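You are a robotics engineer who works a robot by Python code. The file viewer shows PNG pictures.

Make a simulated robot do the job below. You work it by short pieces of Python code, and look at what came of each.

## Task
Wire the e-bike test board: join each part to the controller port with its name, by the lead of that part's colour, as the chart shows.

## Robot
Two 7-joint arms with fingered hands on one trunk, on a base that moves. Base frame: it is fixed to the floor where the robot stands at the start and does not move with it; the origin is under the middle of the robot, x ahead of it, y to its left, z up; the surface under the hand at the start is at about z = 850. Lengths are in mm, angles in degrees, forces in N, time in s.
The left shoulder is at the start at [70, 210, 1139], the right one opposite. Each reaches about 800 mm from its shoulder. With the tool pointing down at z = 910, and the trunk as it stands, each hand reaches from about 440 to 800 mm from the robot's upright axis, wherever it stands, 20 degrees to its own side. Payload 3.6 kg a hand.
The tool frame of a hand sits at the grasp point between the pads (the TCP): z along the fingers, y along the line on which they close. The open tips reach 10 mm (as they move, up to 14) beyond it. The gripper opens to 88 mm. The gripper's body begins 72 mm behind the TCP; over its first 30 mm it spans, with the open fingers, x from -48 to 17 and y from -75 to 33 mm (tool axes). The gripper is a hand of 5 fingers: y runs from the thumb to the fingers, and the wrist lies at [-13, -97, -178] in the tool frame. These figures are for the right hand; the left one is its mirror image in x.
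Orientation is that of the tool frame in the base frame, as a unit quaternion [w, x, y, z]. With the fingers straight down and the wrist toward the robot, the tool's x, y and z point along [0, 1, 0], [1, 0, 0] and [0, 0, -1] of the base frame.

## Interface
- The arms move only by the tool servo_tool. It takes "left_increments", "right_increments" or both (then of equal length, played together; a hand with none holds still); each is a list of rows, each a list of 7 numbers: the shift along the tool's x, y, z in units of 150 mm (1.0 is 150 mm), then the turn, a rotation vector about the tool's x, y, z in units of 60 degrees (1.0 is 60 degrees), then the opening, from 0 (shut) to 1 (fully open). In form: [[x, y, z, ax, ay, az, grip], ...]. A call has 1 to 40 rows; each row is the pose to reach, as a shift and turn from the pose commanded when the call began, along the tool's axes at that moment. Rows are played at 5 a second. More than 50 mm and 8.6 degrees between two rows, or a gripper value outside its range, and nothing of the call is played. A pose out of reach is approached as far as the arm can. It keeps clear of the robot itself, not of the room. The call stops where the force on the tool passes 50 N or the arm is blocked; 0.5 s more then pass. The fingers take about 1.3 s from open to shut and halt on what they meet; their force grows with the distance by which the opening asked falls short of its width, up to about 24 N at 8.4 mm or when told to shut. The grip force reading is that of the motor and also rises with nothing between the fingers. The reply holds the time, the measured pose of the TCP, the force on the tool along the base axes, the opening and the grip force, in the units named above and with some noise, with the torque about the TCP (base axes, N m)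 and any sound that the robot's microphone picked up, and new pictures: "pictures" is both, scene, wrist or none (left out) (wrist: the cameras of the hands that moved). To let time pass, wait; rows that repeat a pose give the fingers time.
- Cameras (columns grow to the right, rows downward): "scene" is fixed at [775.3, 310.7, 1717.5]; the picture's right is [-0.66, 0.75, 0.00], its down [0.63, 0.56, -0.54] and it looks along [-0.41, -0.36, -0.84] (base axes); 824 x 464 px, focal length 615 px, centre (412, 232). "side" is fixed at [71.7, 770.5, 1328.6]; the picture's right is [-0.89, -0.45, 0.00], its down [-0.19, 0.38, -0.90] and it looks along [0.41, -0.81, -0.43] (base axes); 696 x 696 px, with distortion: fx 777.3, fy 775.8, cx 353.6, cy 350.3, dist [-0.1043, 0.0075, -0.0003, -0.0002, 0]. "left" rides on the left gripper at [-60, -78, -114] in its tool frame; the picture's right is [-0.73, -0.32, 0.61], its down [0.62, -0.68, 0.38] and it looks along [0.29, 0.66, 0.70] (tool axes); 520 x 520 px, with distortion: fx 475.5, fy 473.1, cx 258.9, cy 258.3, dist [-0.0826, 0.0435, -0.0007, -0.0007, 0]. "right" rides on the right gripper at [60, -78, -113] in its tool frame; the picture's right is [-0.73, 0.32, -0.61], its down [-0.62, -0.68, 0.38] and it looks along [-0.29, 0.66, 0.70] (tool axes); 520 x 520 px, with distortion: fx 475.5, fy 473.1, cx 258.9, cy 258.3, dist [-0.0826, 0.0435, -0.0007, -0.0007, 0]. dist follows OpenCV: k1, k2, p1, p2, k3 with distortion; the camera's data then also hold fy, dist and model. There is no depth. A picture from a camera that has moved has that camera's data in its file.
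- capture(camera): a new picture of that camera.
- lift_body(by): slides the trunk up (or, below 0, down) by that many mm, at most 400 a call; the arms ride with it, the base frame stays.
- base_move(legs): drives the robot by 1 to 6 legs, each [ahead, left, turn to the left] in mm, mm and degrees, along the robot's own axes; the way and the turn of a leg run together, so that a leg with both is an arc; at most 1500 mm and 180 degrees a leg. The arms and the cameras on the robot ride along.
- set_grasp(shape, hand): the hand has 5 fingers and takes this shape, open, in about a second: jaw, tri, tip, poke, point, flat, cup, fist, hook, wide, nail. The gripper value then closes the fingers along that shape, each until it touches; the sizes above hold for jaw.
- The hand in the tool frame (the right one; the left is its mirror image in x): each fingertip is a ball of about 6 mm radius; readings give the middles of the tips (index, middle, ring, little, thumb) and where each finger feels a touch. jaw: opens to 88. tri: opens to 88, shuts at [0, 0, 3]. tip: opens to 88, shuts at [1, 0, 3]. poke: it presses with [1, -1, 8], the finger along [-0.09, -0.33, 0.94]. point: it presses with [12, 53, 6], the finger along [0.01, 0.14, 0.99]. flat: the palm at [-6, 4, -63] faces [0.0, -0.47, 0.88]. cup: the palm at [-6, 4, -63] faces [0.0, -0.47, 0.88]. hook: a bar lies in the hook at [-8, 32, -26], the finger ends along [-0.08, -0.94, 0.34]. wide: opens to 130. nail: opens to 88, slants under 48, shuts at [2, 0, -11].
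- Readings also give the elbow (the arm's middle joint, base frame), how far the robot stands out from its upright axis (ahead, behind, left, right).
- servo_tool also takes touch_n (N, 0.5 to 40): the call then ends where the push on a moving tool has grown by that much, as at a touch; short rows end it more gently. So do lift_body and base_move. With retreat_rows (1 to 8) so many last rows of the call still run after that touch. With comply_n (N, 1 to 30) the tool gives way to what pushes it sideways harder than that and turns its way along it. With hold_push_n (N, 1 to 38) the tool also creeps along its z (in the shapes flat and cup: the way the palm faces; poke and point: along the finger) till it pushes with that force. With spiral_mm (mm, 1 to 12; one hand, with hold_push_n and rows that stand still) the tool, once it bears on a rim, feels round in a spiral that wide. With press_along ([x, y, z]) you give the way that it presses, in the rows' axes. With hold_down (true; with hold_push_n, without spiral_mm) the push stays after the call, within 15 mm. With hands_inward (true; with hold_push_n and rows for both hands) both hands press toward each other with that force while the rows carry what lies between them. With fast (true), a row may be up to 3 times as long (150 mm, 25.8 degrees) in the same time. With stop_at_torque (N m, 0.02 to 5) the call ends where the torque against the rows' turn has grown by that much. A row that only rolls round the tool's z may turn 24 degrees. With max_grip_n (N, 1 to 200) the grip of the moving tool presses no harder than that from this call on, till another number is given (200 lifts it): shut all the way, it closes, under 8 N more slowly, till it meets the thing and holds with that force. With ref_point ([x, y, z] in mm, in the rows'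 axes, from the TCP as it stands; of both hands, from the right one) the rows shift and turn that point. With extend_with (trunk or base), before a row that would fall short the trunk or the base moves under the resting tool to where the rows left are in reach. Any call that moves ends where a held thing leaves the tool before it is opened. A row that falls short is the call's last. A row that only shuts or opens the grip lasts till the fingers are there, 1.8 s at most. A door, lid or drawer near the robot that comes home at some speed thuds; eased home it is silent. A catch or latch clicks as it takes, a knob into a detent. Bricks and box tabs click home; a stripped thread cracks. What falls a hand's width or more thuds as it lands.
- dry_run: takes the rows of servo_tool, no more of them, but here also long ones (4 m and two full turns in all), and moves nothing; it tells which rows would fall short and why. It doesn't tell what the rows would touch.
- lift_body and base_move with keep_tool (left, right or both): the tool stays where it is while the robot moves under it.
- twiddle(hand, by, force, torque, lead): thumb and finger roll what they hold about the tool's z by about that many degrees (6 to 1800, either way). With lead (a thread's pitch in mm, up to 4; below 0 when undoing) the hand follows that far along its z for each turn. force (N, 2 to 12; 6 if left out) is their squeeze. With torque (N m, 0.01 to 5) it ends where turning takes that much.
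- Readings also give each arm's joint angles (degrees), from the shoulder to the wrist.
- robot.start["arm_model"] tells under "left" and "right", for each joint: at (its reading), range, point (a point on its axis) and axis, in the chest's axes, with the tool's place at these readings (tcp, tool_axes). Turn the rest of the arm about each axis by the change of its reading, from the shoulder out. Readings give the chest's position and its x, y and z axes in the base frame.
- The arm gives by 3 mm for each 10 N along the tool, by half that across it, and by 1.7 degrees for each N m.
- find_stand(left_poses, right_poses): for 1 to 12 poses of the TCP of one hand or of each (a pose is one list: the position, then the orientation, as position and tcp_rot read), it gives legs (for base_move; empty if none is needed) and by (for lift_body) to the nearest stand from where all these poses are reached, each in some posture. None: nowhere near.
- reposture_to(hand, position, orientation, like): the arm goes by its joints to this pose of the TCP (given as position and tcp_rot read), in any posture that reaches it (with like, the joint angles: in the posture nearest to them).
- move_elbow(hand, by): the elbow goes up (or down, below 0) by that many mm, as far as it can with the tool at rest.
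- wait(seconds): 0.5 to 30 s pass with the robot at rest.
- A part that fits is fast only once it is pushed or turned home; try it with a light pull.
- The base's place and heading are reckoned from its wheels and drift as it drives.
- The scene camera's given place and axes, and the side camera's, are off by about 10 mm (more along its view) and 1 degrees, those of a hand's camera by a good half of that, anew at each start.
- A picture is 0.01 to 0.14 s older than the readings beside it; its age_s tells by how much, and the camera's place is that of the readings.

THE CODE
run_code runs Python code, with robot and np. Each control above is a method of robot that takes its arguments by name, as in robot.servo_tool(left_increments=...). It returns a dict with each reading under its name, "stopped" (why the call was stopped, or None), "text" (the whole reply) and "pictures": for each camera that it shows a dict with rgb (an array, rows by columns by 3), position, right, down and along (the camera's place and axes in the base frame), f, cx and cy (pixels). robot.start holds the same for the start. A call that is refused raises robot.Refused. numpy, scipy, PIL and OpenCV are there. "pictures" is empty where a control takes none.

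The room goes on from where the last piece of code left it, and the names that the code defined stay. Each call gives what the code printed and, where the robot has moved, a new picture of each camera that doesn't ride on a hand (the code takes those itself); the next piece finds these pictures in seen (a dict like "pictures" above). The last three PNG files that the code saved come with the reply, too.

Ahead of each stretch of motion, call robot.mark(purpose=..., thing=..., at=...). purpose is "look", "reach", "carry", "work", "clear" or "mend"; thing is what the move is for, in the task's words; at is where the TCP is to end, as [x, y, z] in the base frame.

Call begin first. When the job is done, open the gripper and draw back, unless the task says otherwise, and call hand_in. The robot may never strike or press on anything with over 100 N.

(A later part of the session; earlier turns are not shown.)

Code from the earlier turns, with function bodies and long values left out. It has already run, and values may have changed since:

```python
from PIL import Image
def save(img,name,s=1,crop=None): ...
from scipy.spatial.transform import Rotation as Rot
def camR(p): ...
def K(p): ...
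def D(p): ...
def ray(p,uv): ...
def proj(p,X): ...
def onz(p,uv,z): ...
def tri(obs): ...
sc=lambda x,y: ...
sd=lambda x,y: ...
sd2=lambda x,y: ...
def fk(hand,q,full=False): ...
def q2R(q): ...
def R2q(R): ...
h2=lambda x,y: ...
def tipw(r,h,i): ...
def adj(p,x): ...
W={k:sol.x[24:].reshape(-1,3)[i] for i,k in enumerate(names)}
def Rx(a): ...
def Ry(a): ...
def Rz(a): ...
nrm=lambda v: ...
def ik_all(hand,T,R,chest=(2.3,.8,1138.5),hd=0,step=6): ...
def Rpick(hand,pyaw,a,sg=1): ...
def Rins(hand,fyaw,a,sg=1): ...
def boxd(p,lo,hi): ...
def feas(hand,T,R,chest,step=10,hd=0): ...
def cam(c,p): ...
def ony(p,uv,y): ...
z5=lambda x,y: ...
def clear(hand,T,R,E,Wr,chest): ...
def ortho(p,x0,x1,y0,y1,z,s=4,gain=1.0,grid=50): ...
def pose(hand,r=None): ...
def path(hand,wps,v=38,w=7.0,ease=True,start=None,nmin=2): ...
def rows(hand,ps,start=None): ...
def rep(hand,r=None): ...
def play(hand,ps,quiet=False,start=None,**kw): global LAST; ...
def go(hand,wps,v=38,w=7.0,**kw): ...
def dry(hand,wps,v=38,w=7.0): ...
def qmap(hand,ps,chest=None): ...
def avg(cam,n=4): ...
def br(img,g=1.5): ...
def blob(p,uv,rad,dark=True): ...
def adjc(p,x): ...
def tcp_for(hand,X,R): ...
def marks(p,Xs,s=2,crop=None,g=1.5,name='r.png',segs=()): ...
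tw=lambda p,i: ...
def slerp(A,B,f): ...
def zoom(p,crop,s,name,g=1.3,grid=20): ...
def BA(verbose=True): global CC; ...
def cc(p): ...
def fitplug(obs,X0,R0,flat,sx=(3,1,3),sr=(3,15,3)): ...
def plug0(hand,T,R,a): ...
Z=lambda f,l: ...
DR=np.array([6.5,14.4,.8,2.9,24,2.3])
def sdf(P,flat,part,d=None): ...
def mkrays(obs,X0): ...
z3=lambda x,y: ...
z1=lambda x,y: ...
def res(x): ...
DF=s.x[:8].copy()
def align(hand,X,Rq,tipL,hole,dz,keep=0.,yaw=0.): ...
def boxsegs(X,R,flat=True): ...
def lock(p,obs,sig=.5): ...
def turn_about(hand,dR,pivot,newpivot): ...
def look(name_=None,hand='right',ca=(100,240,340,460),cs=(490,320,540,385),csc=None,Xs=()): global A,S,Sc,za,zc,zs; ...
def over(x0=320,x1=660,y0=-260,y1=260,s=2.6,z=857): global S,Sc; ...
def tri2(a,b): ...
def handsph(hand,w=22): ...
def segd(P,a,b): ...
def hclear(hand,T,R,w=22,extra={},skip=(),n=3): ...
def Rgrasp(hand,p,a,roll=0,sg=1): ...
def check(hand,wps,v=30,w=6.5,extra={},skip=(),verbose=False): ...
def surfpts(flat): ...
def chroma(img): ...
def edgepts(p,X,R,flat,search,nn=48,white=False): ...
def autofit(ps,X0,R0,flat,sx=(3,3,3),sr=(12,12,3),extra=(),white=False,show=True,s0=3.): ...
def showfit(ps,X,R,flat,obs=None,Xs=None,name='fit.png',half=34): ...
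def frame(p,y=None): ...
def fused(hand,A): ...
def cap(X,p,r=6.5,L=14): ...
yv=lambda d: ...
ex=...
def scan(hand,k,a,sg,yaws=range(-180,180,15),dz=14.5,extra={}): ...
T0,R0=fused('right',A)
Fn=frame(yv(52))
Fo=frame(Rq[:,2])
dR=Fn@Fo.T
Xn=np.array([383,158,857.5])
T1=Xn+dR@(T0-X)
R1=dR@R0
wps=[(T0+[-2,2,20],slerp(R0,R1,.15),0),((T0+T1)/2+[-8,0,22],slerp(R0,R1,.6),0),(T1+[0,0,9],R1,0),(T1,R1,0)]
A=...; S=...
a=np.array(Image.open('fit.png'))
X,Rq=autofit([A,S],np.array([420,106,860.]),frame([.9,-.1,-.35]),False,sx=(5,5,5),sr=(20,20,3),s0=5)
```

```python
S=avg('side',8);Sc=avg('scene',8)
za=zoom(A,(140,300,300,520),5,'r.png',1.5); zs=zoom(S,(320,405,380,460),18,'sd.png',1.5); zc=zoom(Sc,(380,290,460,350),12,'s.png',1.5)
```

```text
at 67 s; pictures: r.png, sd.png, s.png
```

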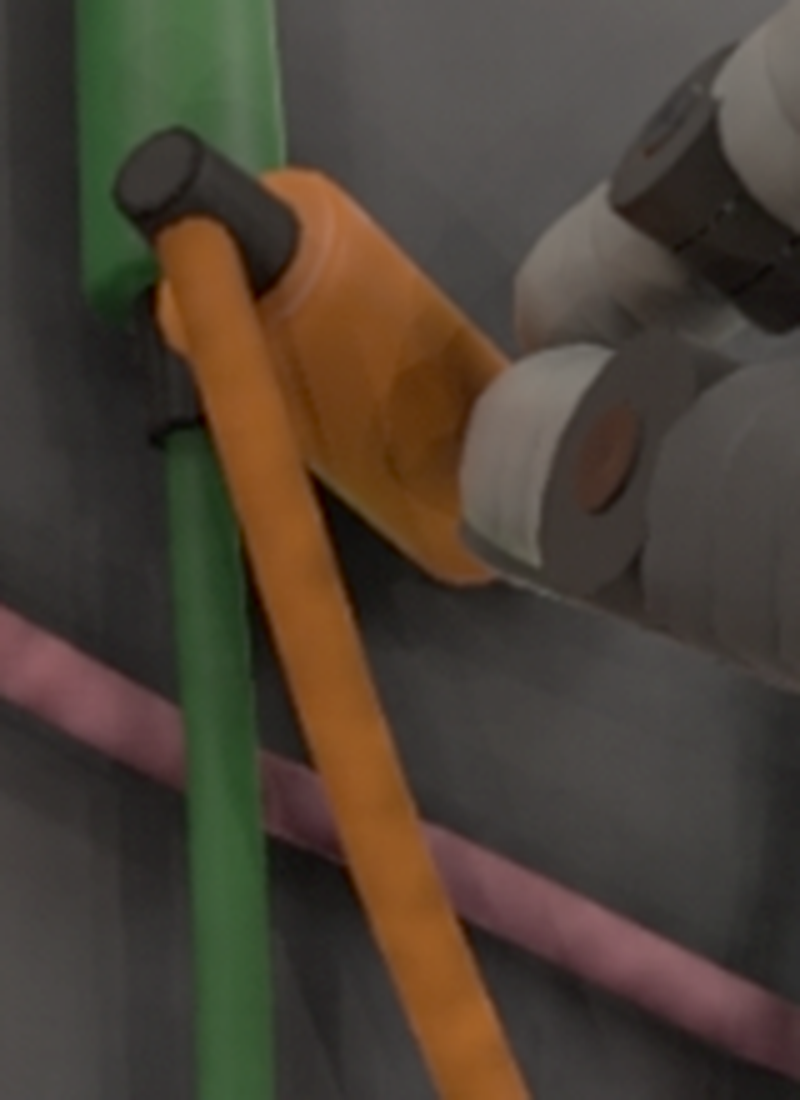

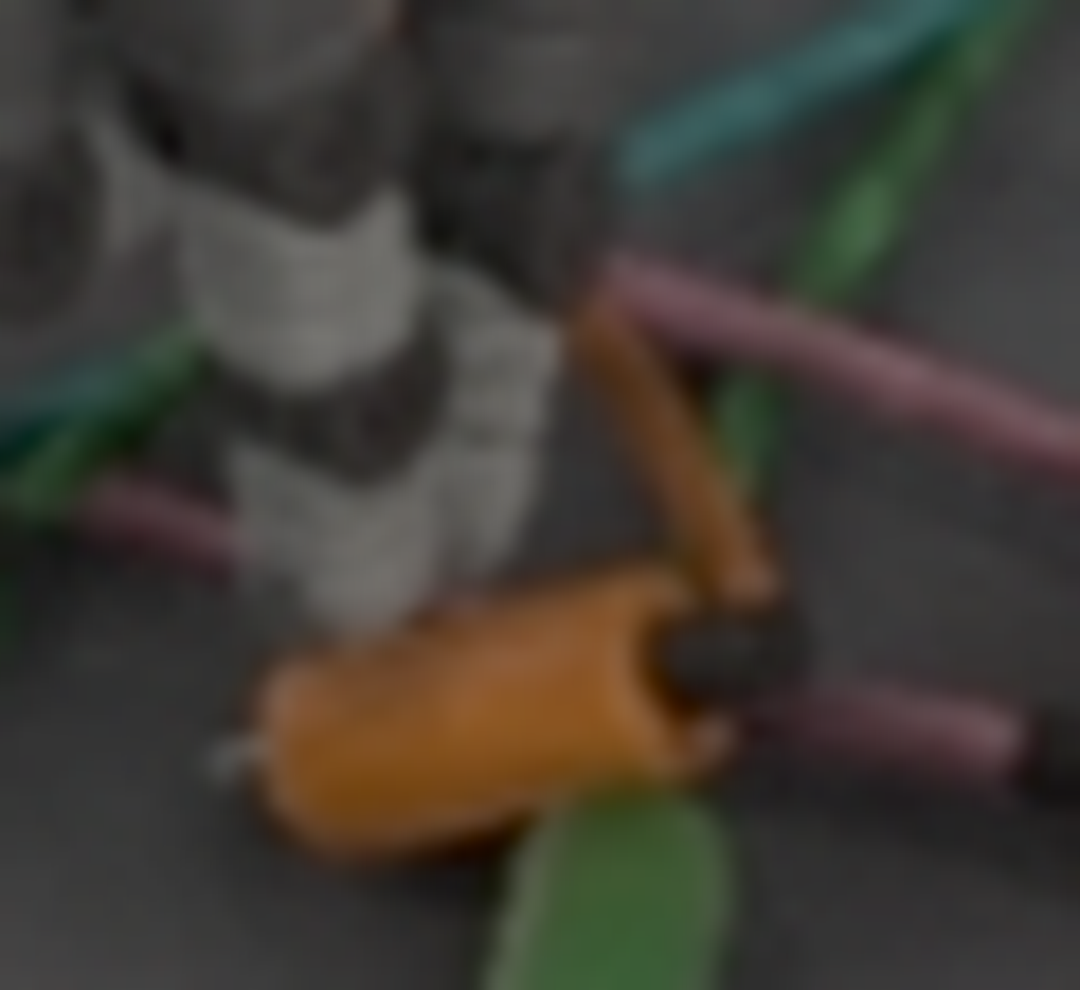

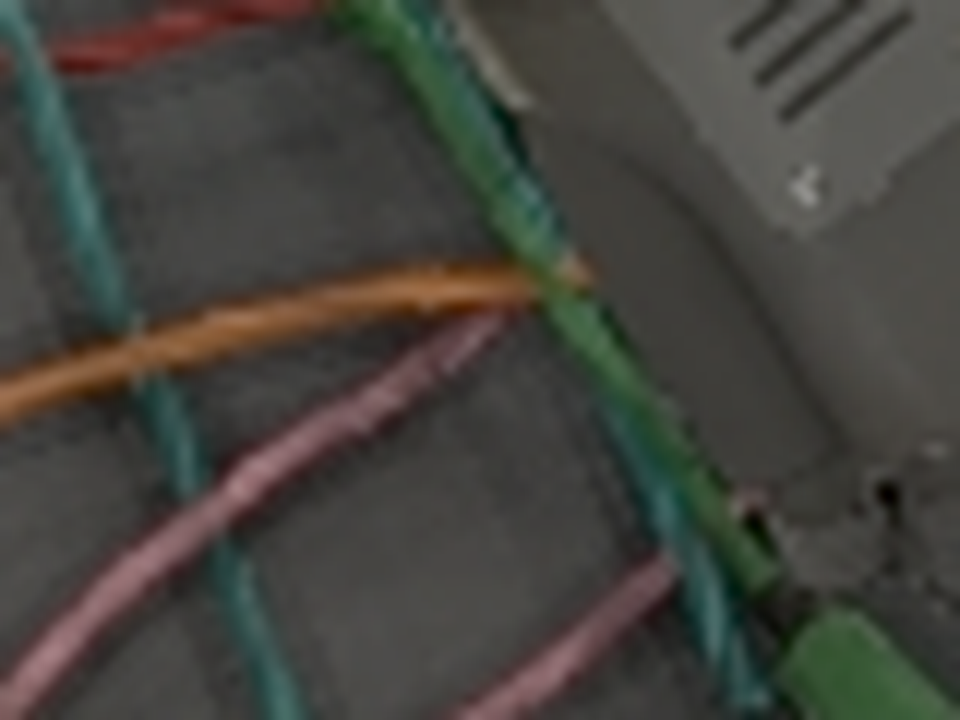

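```python
def line2(p,uvs,q,uv2):
    o,d1=ray(cc(q),uv2[0]); _,d2=ray(cc(q),uv2[1]); n=np.cross(d1,d2); out=[]
    for uv in uvs:
        o1,d=ray(cc(p),uv); out.append(o1+d*((o-o1)@n)/(d@n))
    return out
c0,c1=line2(A,[za(200,250),za(485,1095)],S,[zs(745,590),zs(597,320)]); print(c0,c1)
cd=nrm(c0-c1); Cg=c0-cd*29; print(Cg,cd)
Rg=Rgrasp('right',cd,8,0,1); Tg=tcp_for('right',Cg,Rg)
ex={'gr1':cap(np.array([404,127,856.5]),yv(108)),'gr2':cap(np.array([466,120,857]),yv(85)),'pink2':cap(np.array([372,91,856.5]),yv(184)),'pu1':cap(W['pu1'],yv(180)),'or2':cap(np.array([424,109,860.]),[.9,-.1,-.4])}
print(Rg,hclear('right',Tg,Rg,16,ex))
T0,R0=pose('right')
wps=[(T0+[0,-8,16],slerp(R0,Rg,.35),.2),(Tg+[0,0,18],Rg,.2),(Tg,Rg,.2)]
if check('right',wps,v=12,w=6,extra=ex):
    robot.mark(purpose='mend',thing='orange lead: take its cord by the fallen plug',at=list(Tg))
    go('right',wps,v=12,w=6)
    A=avg('right');S=avg('side')
    a=marks(A,[tw(A,0),tw(A,4),Cg],3,(120,220,420,520),name=None); b=marks(S,[tw(A,0),tw(A,4),Cg],15,(320,400,380,460),name=None)
    Image.fromarray(np.hstack([a,b])).save('r.png')
```

```text
[405.3  109.1  872.95] [434.2   74.05 867.07]
[423.6   86.91 869.23] [-0.63  0.77  0.13]
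[[-0.61  0.77 -0.17]
 [ 0.74  0.64  0.2 ]
 [ 0.27  0.   -0.96]] [(3.8, 'or2'), (12.1, 'mat'), (18.7, 'pink2')]
margin [38, 39, 41, 42, 43, 43, 41, 40, 41, 41]
clear [((3.6, 'or2'), 9), ((5.4, 'or2'), 0), ((6.8, 'or2'), 8), ((11.8, 'or2'), 1)]
10 every row is in reach
t 69.5 right pos [424.4, 86.2, 872.0] F [0.6, 0.1, 1.1] M [-0.02, 0.05, 0.0] w 19.2 gf 0.0 q [38.7, 19.8, -74.7, 95.1, 33.5, -49.6, 38.1] chest 1297.8 stopped None
   > right joints allow a turn about the tool's z of: [40.0, -110.0]
at 69 s; pictures: scene, side, r.png
```

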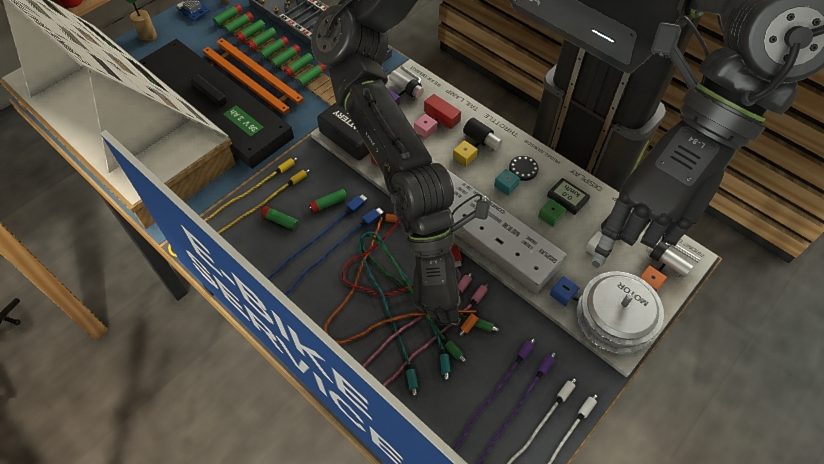

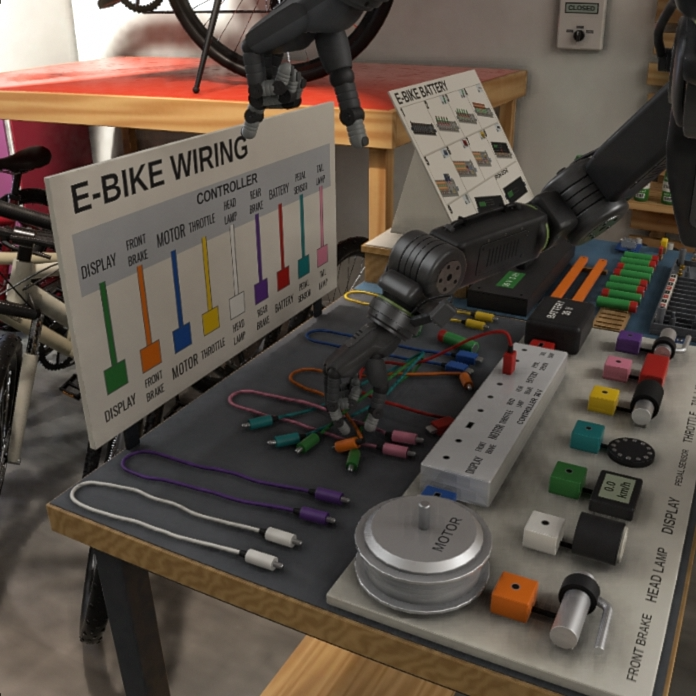

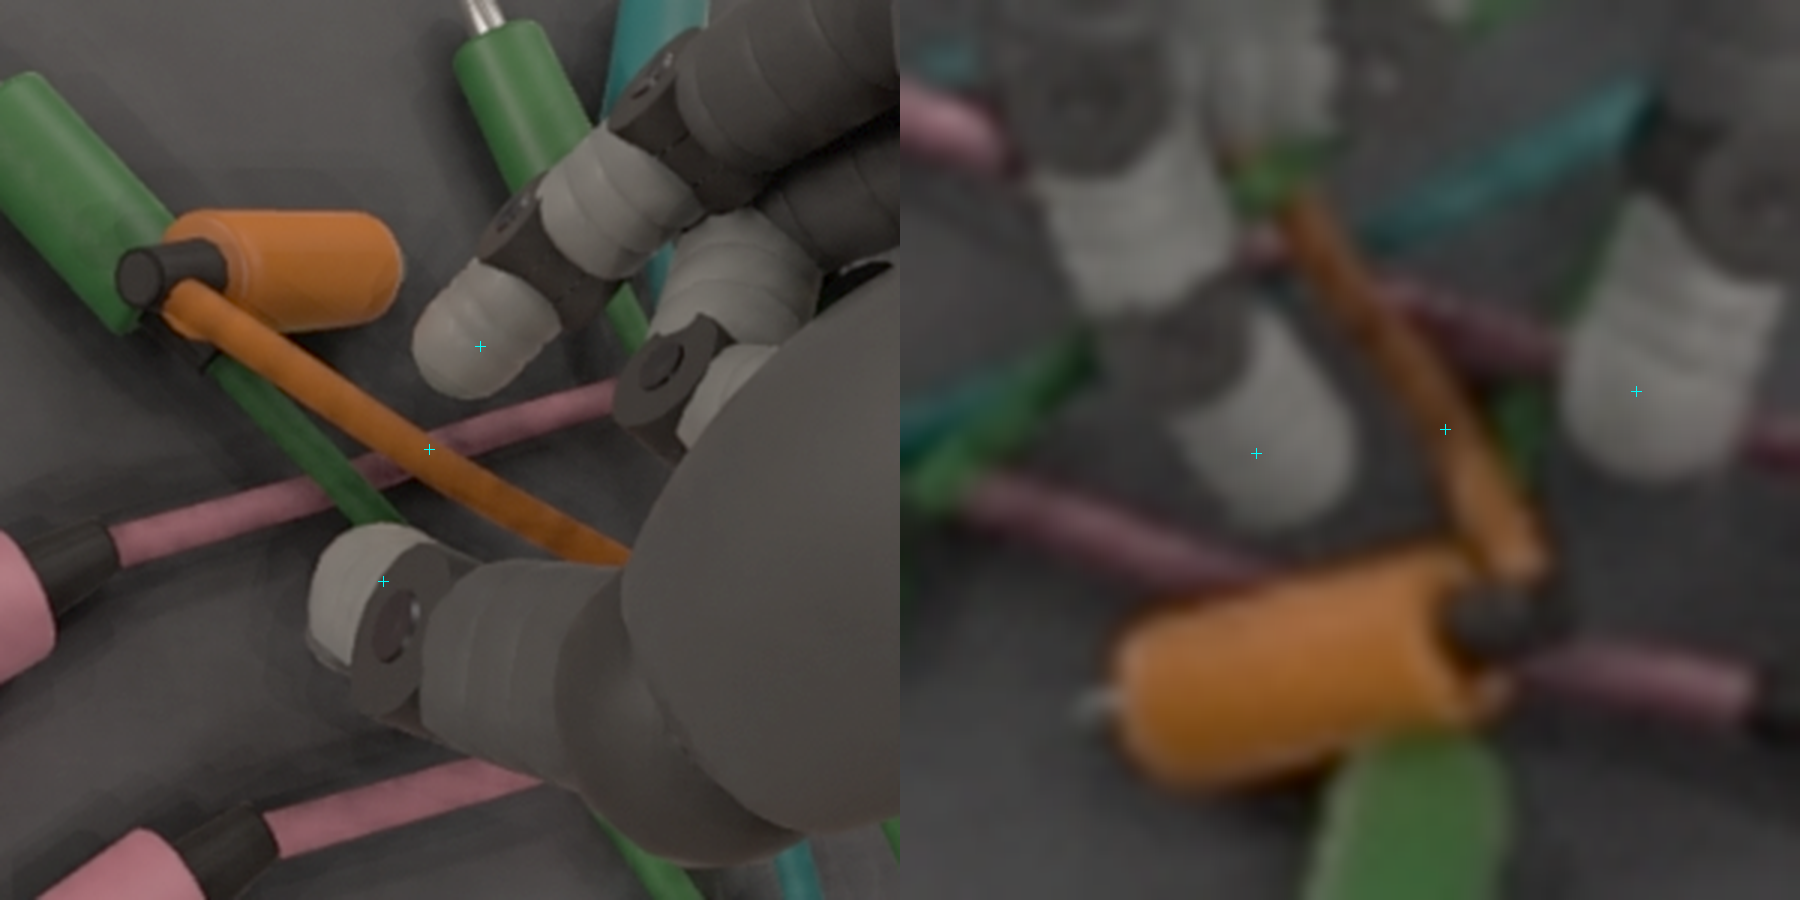

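```python
T0,R0=pose('right'); T1=T0+[0,0,-2]
play('right',[(T1,R0,.2),(T1,R0,0)],max_grip_n=5)
T0,R0=pose('right')
R1=Rz(np.radians(15))@R0
go('right',[(T0+[0,0,22],R0,0),(T0+[-12,22,42],R1,0)],v=12)
A=avg('right');S=avg('side');Sc=avg('scene')
a=marks(A,[tw(A,0),tw(A,4)],1.7,name=None); b=marks(S,[tw(A,0),tw(A,4)],8.84,(300,380,400,480),name=None)
Image.fromarray(np.hstack([a,b[:a.shape[0]]])).save('r.png')
```

```text
t 71.2 right pos [423.9, 84.9, 870.2] F [-0.5, -0.2, 0.5] M [-0.03, -0.03, 0.01] w 0.0 gf 5.3 q [38.6, 19.8, -74.7, 95.0, 33.4, -49.4, 38.0] chest 1297.8 stopped None
   > right joints allow a turn about the tool's z of: [40.0, -110.0]
t 72.9 right pos [413.1, 106.9, 913.8] F [-0.3, 0.2, -1.6] M [-0.02, -0.03, 0.02] w 0.0 gf 5.0 q [46.5, 18.1, -77.0, 95.8, 50.0, -51.5, 22.8] chest 1297.8 stopped None
   > right joints allow a turn about the tool's z of: [130.0, -90.0]
at 73 s; pictures: scene, side, r.png
```

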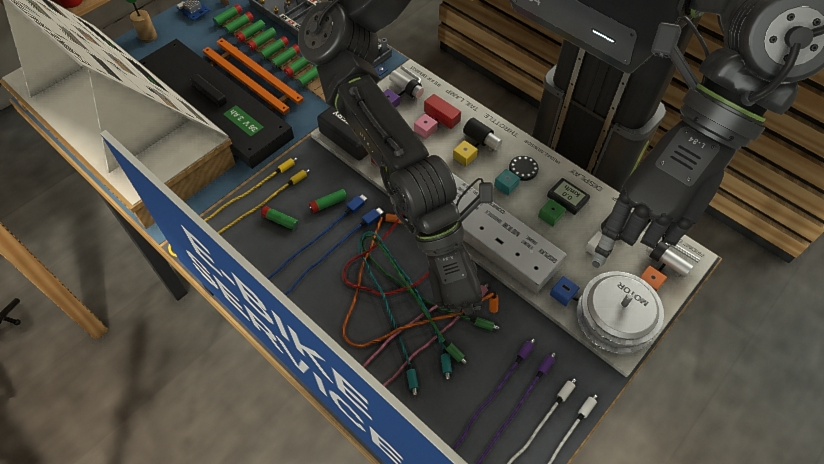

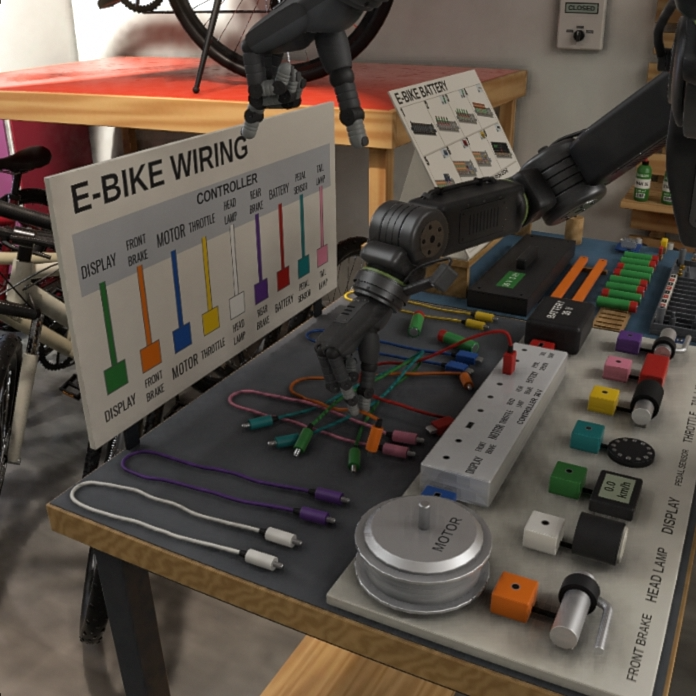

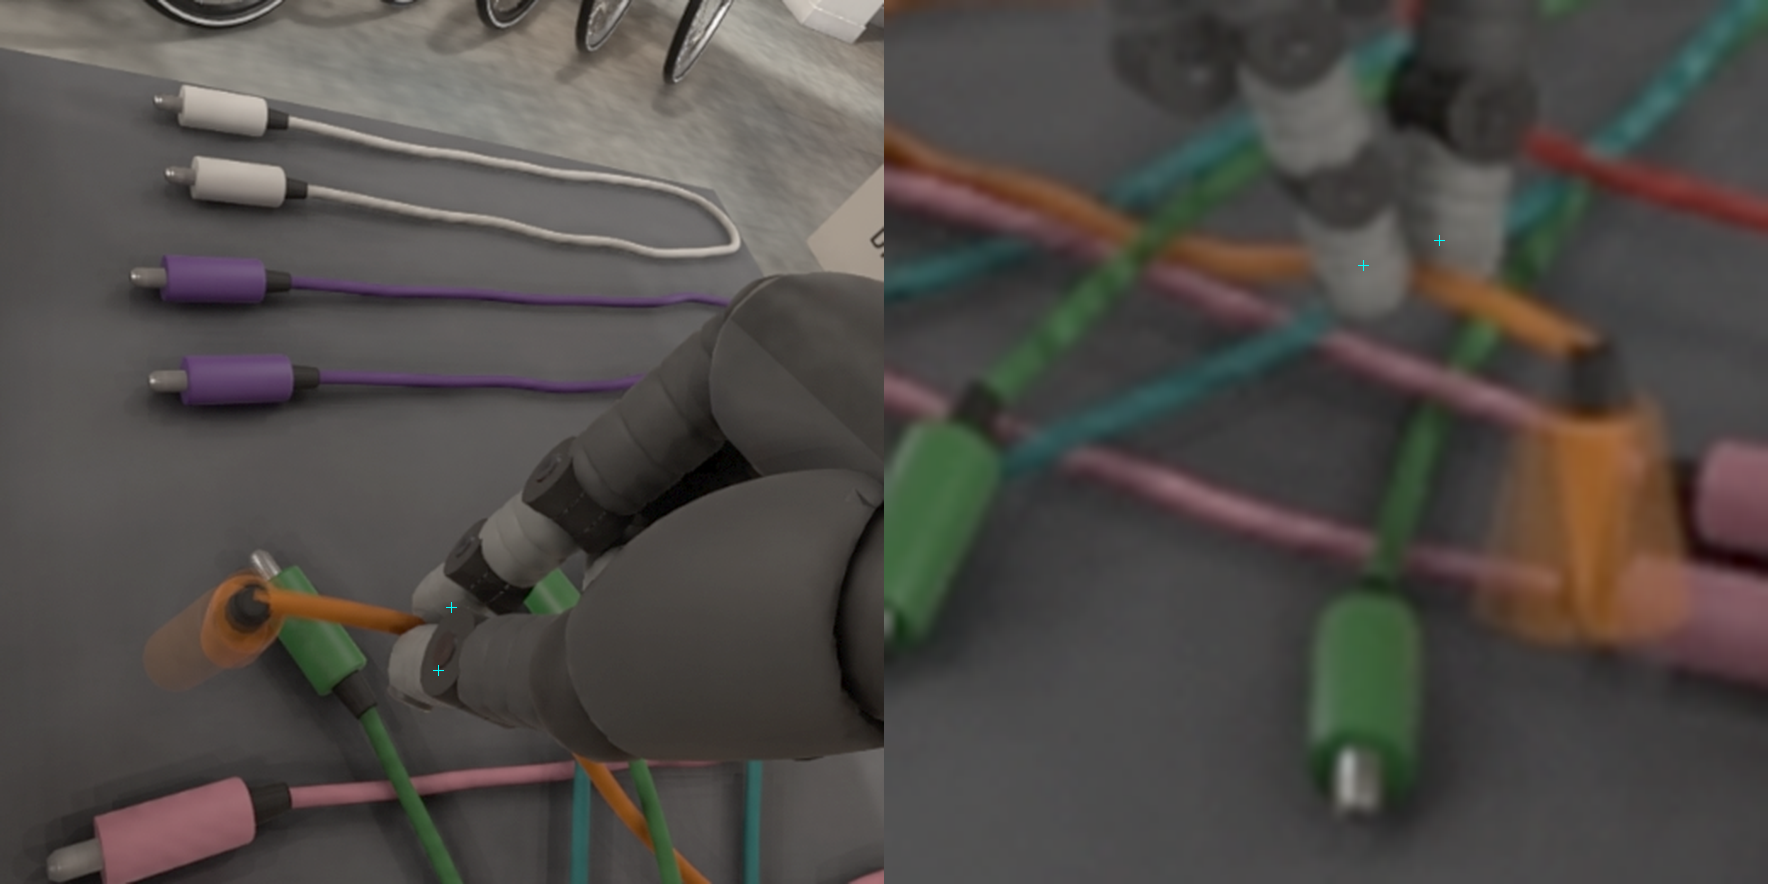

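```python
T0,R0=pose('right'); R1=Rz(np.radians(22))@R0; off=np.array([28.3,-6,3.5])
wps=[(np.array([356,166,905])+off,R1,0),(np.array([354,167,896])+off,R1,0),(np.array([374,167,889])+off,R1,0),(np.array([393,166,873])+off,R1,0),(np.array([402,166,859])+off,R1,0)]
print(hclear('right',wps[-1][0],R1,16,ex))
robot.mark(purpose='mend',thing='orange lead: lay the fallen plug out straight',at=list(wps[-1][0]))
go('right',wps,v=11,w=6)
T1,R1=pose('right')
play('right',[(T1,R1,.2),(T1+[-3,0,8],R1,.25),(T1+[-12,1,24],slerp(R1,Rpick('right',180,37),.3),.27),(T1+[-28,3,34],slerp(R1,Rpick('right',180,37),.55),.27),(T1+[-42,5,38],slerp(R1,Rpick('right',180,37),.8),.27),(T1+[-48,6,38],Rpick('right',180,37),.27)])
A=avg('right');S=avg('side');Sc=avg('scene')
save(ortho(cc(A),340,470,90,250,856.5,7,1.5,10),'a.png'); _=marks(A,[])
```

```text
[(2.7, 'mat'), (13.0, 'gr1'), (20.3, 'gr2')]
t 76.7 right pos [430.6, 161.7, 861.4] F [-0.2, -0.4, -0.3] M [0.01, 0.02, -0.02] w 0.0 gf 4.8 q [49.6, 0.9, -79.4, 62.4, 78.2, -48.4, -22.7] chest 1297.4 stopped None
   > right joints allow a turn about the tool's z of: [100.0, -30.0]
t 79.1 right pos [381.2, 164.4, 897.6] F [0.4, 0.7, -0.5] M [0.04, 0.02, 0.03] w 23.8 gf 0.0 q [54.2, -6.9, -80.4, 46.0, 107.5, -68.7, -40.6] chest 1297.0 stopped None
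   > right joints allow a turn about the tool's z of: [110.0, -10.0]
at 79 s; pictures: scene, side, a.png, r.png
```

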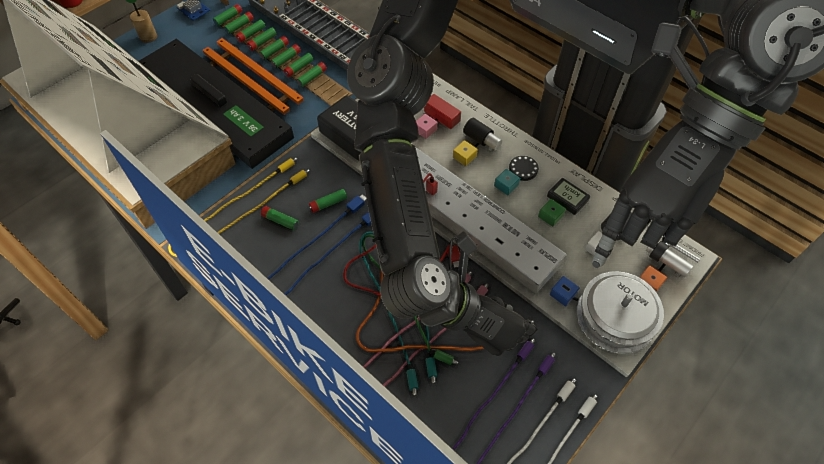

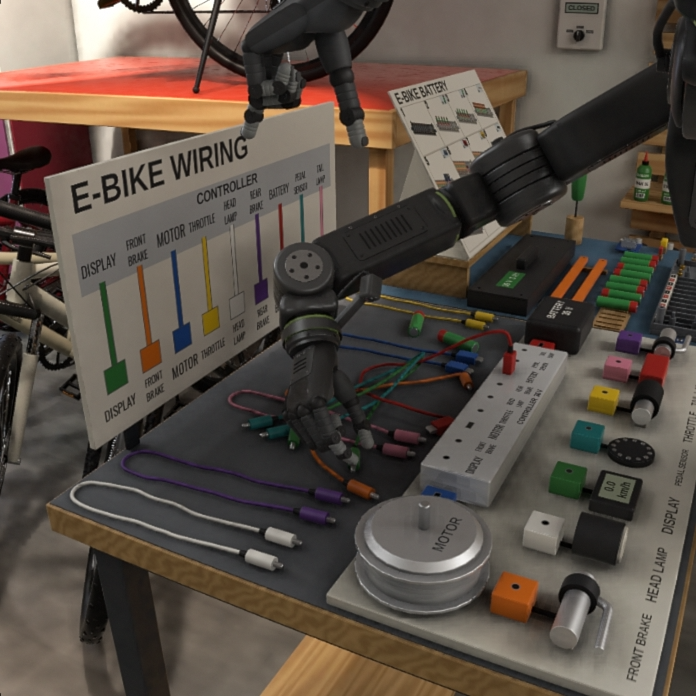

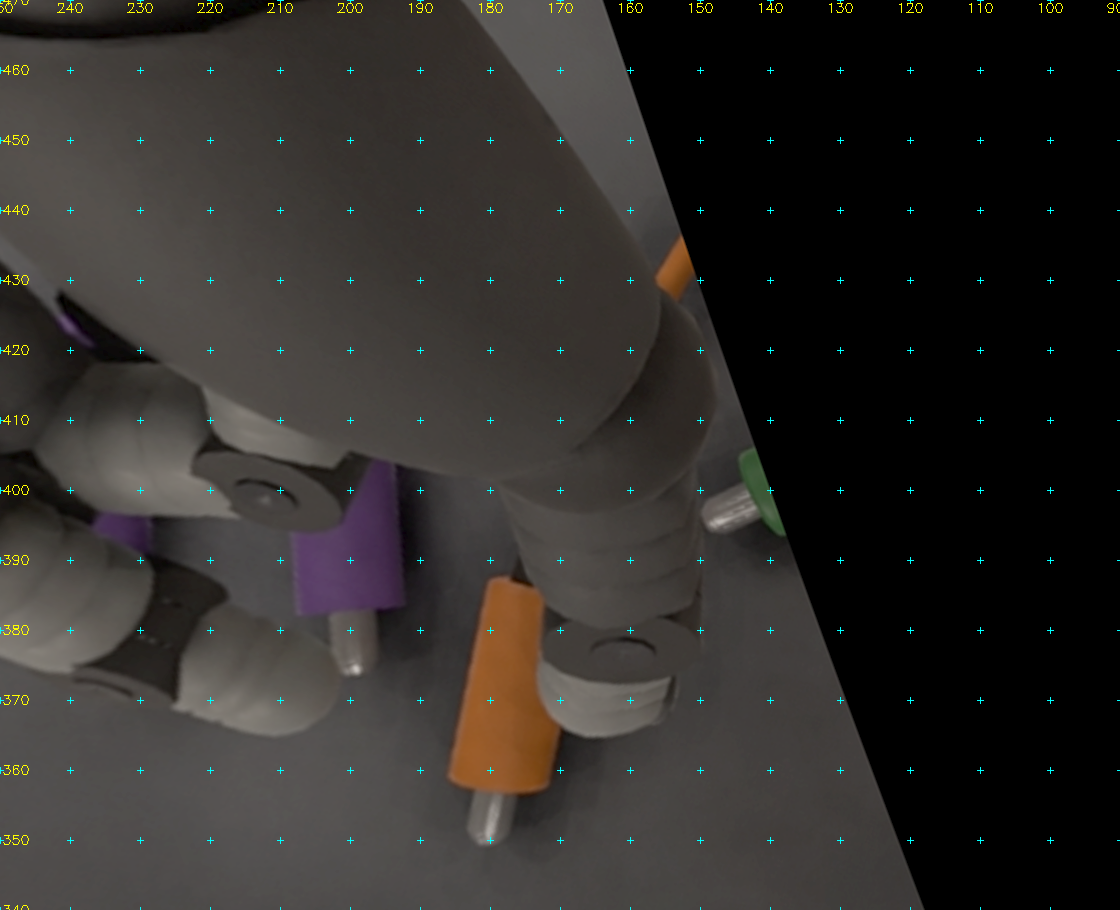

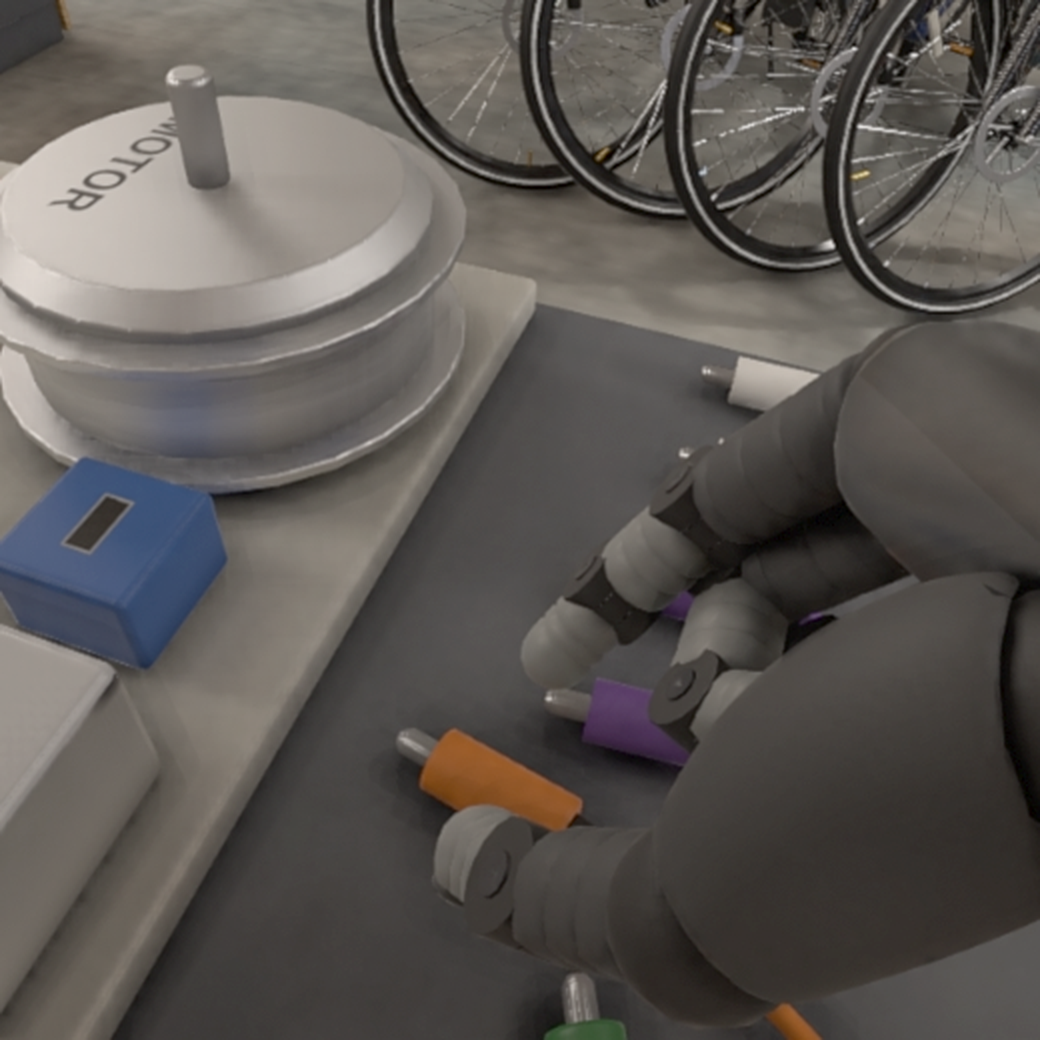

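```python
X,Rq=autofit([A,S],np.array([372,176.5,856.4]),frame(yv(171)),False,sx=(.5,3,3),sr=(8,2,3),show=False)
py=np.degrees(np.arctan2(Rq[1,2],Rq[0,2]))
def pick(hand,X,Rg,A,open_=.25,bias=0.,grip=6,ztcp=None,push=3,back=0.,p=None):
    st0=fused(hand,A); Tg=tcp_for(hand,X,Rg)+Rg[:,1]*bias
    dz=(handsph(hand)[:1,:3]@Rg.T)[0,2]
    Tg[2]=ztcp or 861.5
    ps=path(hand,[(Tg+[0,0,16],Rg,open_),(Tg,Rg,open_)],v=11,w=4,start=st0)
    play(hand,ps,start=st0,quiet=True)
    T0,R0=pose(hand)
    play(hand,[(T0,R0,open_)]*2+[(T0,R0,0)],hold_push_n=push,press_along=list(R0.T@[0,0,-1]),max_grip_n=grip)
Rg=Rpick('right',py,37)
robot.mark(purpose='reach',thing='orange lead, first plug',at=list(X))
pick('right',X,Rg,A,.23,-1.5)
T0,R0=pose('right')
go('right',[(T0+[0,0,14],R0,0)],v=6)
A=avg('right');S=avg('side')
X0,R0=plug0('right',A['T'],A['R'],37)
X,Rq=autofit([A,S],X0,R0,False,sx=(3,1.5,3),sr=(5,15,3)); print(A['tips'][[0,4]])
```

```text
autofit [ 0.08  0.47 -0.71  2.57 -0.78 -0.04] n [30, 22] medres 0.33 X [372.63 175.93 856.32] axis [-0.98  0.2   0.01] tip [349.12 180.74 856.65]
t 82.6 right pos [374.7, 175.2, 860.3] F [-0.1, 0.0, 3.3] M [0.02, 0.02, -0.02] w 9.9 gf 6.3 q [49.4, -4.0, -82.5, 49.9, 105.5, -55.5, -34.0] chest 1297.5 stopped None
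   > left_mean force: [-0.08, -0.02, -0.11]
   > right_mean force: [0.0, -0.13, 0.9]
   > right_touch: [[1.6, 5.3, 4.7], -, -, -, [-1.3, -8.0, 3.2]]
   > right joints allow a turn about the tool's z of: [100.0, -20.0]
t 83.8 right pos [375.1, 175.1, 872.9] F [0.4, 0.8, -0.7] M [-0.01, 0.01, -0.05] w 9.8 gf 5.7 q [50.3, -2.3, -82.7, 54.0, 104.6, -55.3, -30.7] chest 1297.4 stopped None
   > right_touch: [[0.8, 4.8, 4.1], -, -, -, [0.0, -7.2, 3.8]]
   > right joints allow a turn about the tool's z of: [100.0, -20.0]
autofit [-3.15 -0.83 -0.12  0.13  0.76 -0.  ] n [32, 14] medres 0.6 X [373.17 174.65 867.69] axis [-0.98  0.2   0.01] tip [349.65 179.38 867.97]
[[  1.1   8.6   3.7]
 [  0.  -12.3   1.7]]
at 84 s; pictures: scene, side, fit.png
```

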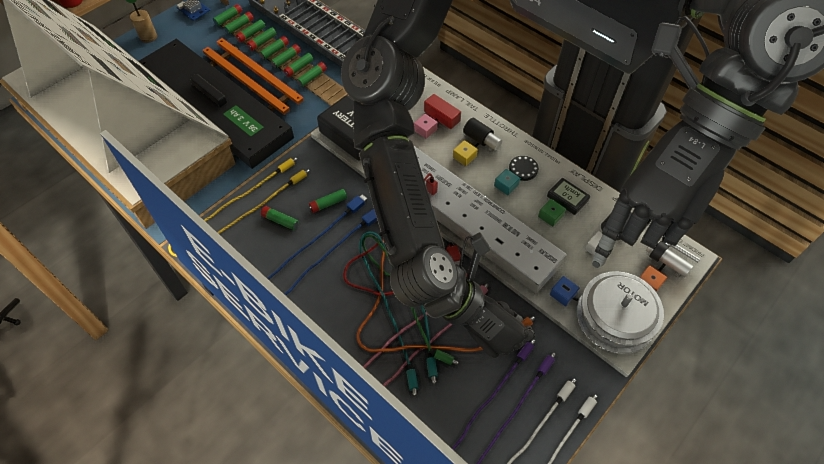

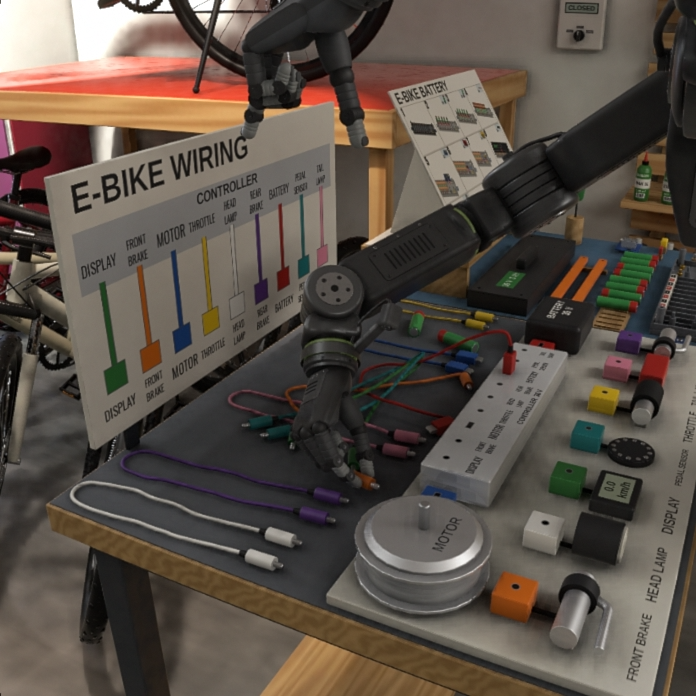

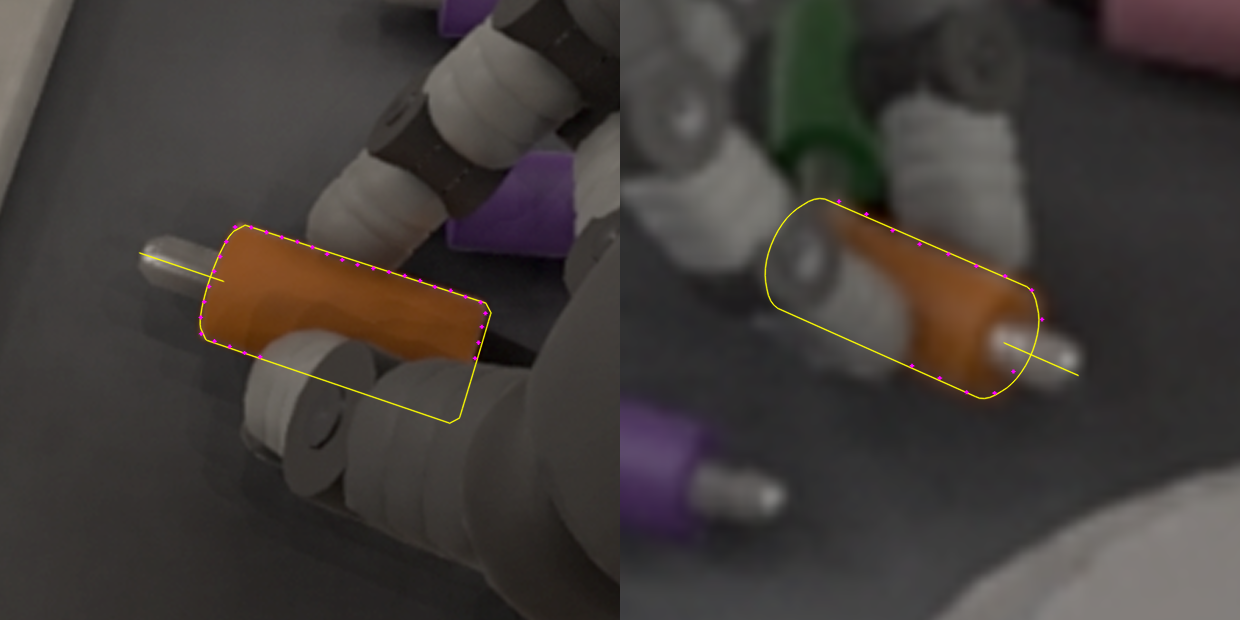

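```python
Aprev=A
LAST=robot.wait(seconds=2); rep('right')
A=avg('right');S=avg('side')
X2,Rq2=autofit([A,S],X0,R0,False,sx=(3,1.5,3),sr=(5,15,3),show=False); print(A['tips'][[0,4]])
c=(170,270,340,440)
a=br(Aprev['rgb'])[c[1]:c[3],c[0]:c[2]];b=br(A['rgb'])[c[1]:c[3],c[0]:c[2]]
save(np.hstack([a,b,np.clip(128+3*(b.astype(int)-a),0,255).astype(np.uint8)]),'r.png',3.6)
```

```text
t 85.8 right pos [375.0, 175.1, 873.0] F [0.2, -0.2, 0.1] M [-0.01, 0.01, -0.01] w 8.3 gf 6.0 q [50.3, -2.3, -82.6, 54.0, 104.7, -55.3, -30.8] chest 1297.4 stopped None
   > left_mean force: [-0.04, 0.04, -0.13]
   > right_mean force: [0.0, -0.04, -0.15]
   > right_touch: [[0.5, 5.2, 4.5], -, -, -, [-0.3, -7.3, 3.7]]
autofit [-3.26 -0.89  0.46 -1.61  1.91  0.01] n [30, 14] medres 0.51 X [372.59 174.71 867.58] axis [-0.97  0.23  0.03] tip [349.23 180.15 868.34]
[[  1.1   8.6   3.7]
 [  1.6 -12.    2.8]]
at 86 s; pictures: scene, side, r.png
```

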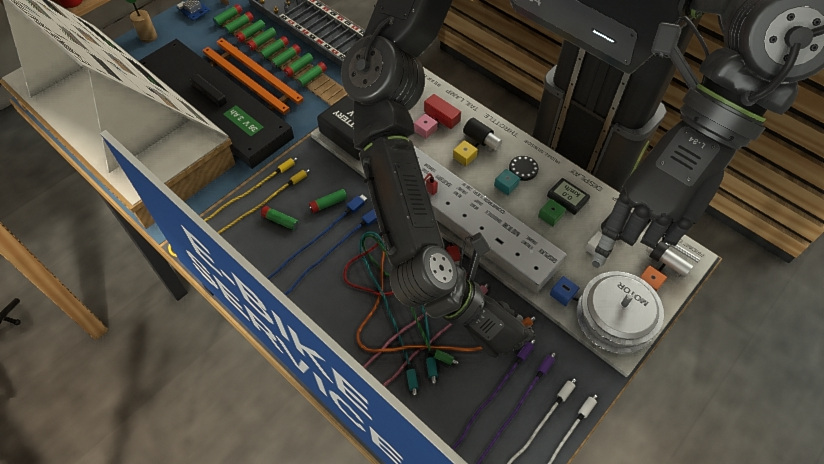

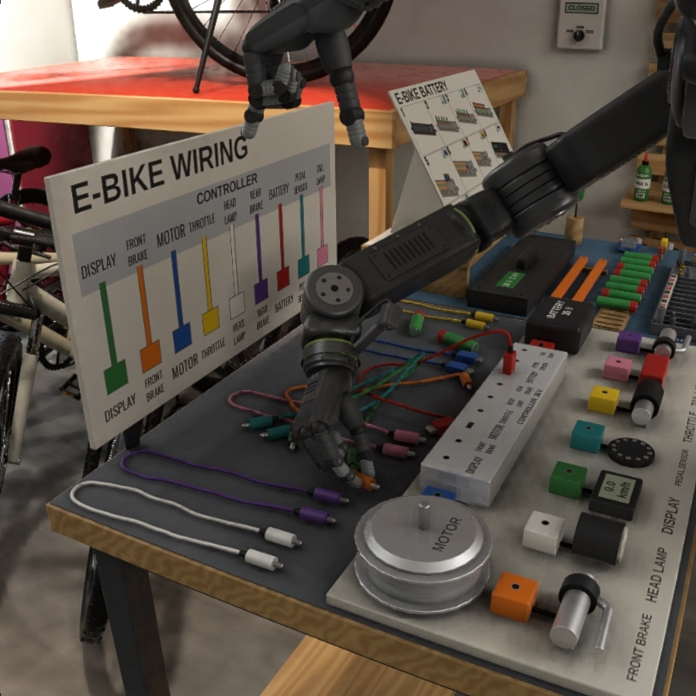

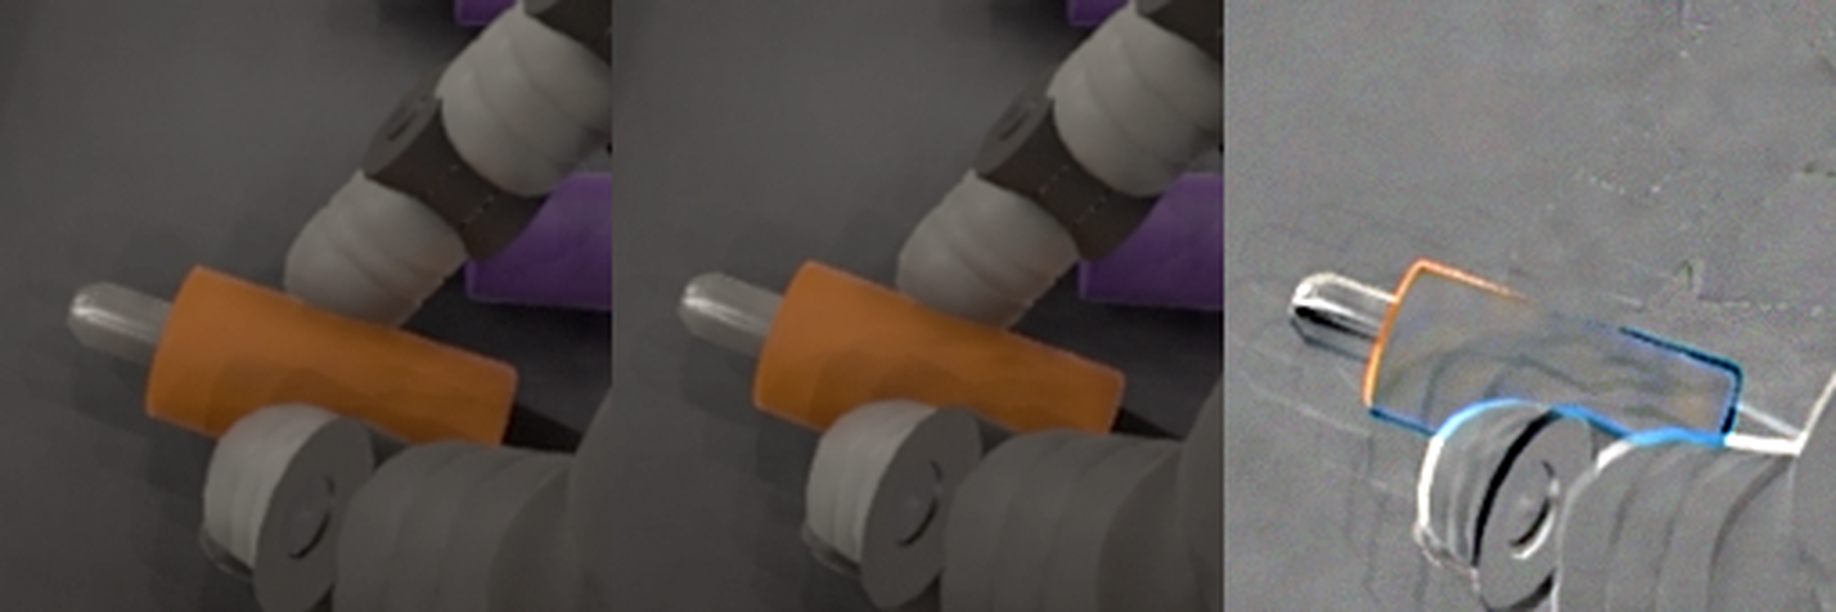

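```python
def inhand(hand,X,Rq,A): return A['R'].T@(X-A['T']),A['R'].T@Rq
def place(hand,Xh,Rh,fyaw,hole,dz,flat=False,lean=0):
    """hand pose that stands the held plug upright, tip dz over the hole; fingers along fyaw"""
    p=Rh[:,2]; f=nrm(np.array([0,0,1.])-p*p[2]); Bh=np.c_[f,np.cross(p,f),p]
    fw=yv(fyaw); Bw=np.c_[fw,np.cross([0,0,-1.],fw),[0,0,-1.]]; R=Bw@Bh.T
    R=Rot.from_rotvec(np.cross([0,0,1.],fw)*np.radians(lean)).as_matrix()@R
    return np.array(hole)+[0,0,dz]-R@(Xh+p*(DF[6] if flat else DR[4])),R
Xh,Rh=inhand('right',X2,Rq2,A); T0,R0=pose('right')
Tg,Ri=place('right',Xh,Rh,30,W['c_orange'],9)
wps=[(T0+[-4,-8,35],slerp(R0,Ri,.2),0),(np.array([345,135,945]),slerp(R0,Ri,.7),0),(Tg+[8,4,10],slerp(R0,Ri,.97),0),(Tg,Ri,0)]
def see(hand,Xh,Rh,flat=False,use=('side','scene'),white=False,**kw):
    global A,S,Sc,X,Rq
    A=avg(hand);S=avg('side');Sc=avg('scene')
    X0=A['T']+A['R']@Xh; R0=A['R']@Rh
    X,Rq=autofit([A]+[p for p in(S,Sc) if p['cam'] in use],X0,R0,flat,**{'sx':(2,1.5,2),'sr':(6,15,3),'white':white,**kw}); print(A['tips'][[0,4]])
    return inhand(hand,X,Rq,A)
if check('right',wps,v=24,w=7):
    robot.mark(purpose='carry',thing='orange lead, first plug to the FRONT BRAKE port',at=list(W['c_orange']+[0,0,15]))
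    go('right',wps,v=24,w=7)
    Xh,Rh=see('right',Xh,Rh); print(Xh,Rh[:,2])
```

```text
margin [22, 25, 28, 30, 33, 35, 37, 38, 37, 33, 29, 25, 22, 20, 19, 19]
clear [((19.6, 'mat'), 0), ((25.6, 'ctl'), 15), ((31.0, 'mat'), 1), ((31.3, 'ctl'), 14)]
16 every row is in reach
t 88.2 right pos [353.3, 144.5, 935.2] F [0.5, 0.0, 0.3] M [-0.01, 0.01, 0.02] w 0.1 gf 2.4 q [58.0, 17.1, -94.8, 105.6, 50.6, -37.9, -13.8] chest 1297.2 stopped stopped in row 11 (right hand): the held thing left the tool; the commanded pose is now the measured one
   > right joints allow a turn about the tool's z of: [100.0, -130.0]
   > stopped in row 11 (right hand): the held thing left the tool; the commanded pose is now the measured one
autofit [ 0.89  1.28 -3.28  7.89 17.2  -0.25] n [3, 7, 6] medres 0.5 X [357.37 146.12 933.33] axis [-0.79 -0.23 -0.57] tip [338.36 140.67 919.73]
[[ 1.7  2.4  3.8]
 [-0.1 -7.5  3.2]]
[-3.63  0.33  3.07] [ 0.95 -0.11  0.3 ]
at 88 s; pictures: scene, side, fit.png
```

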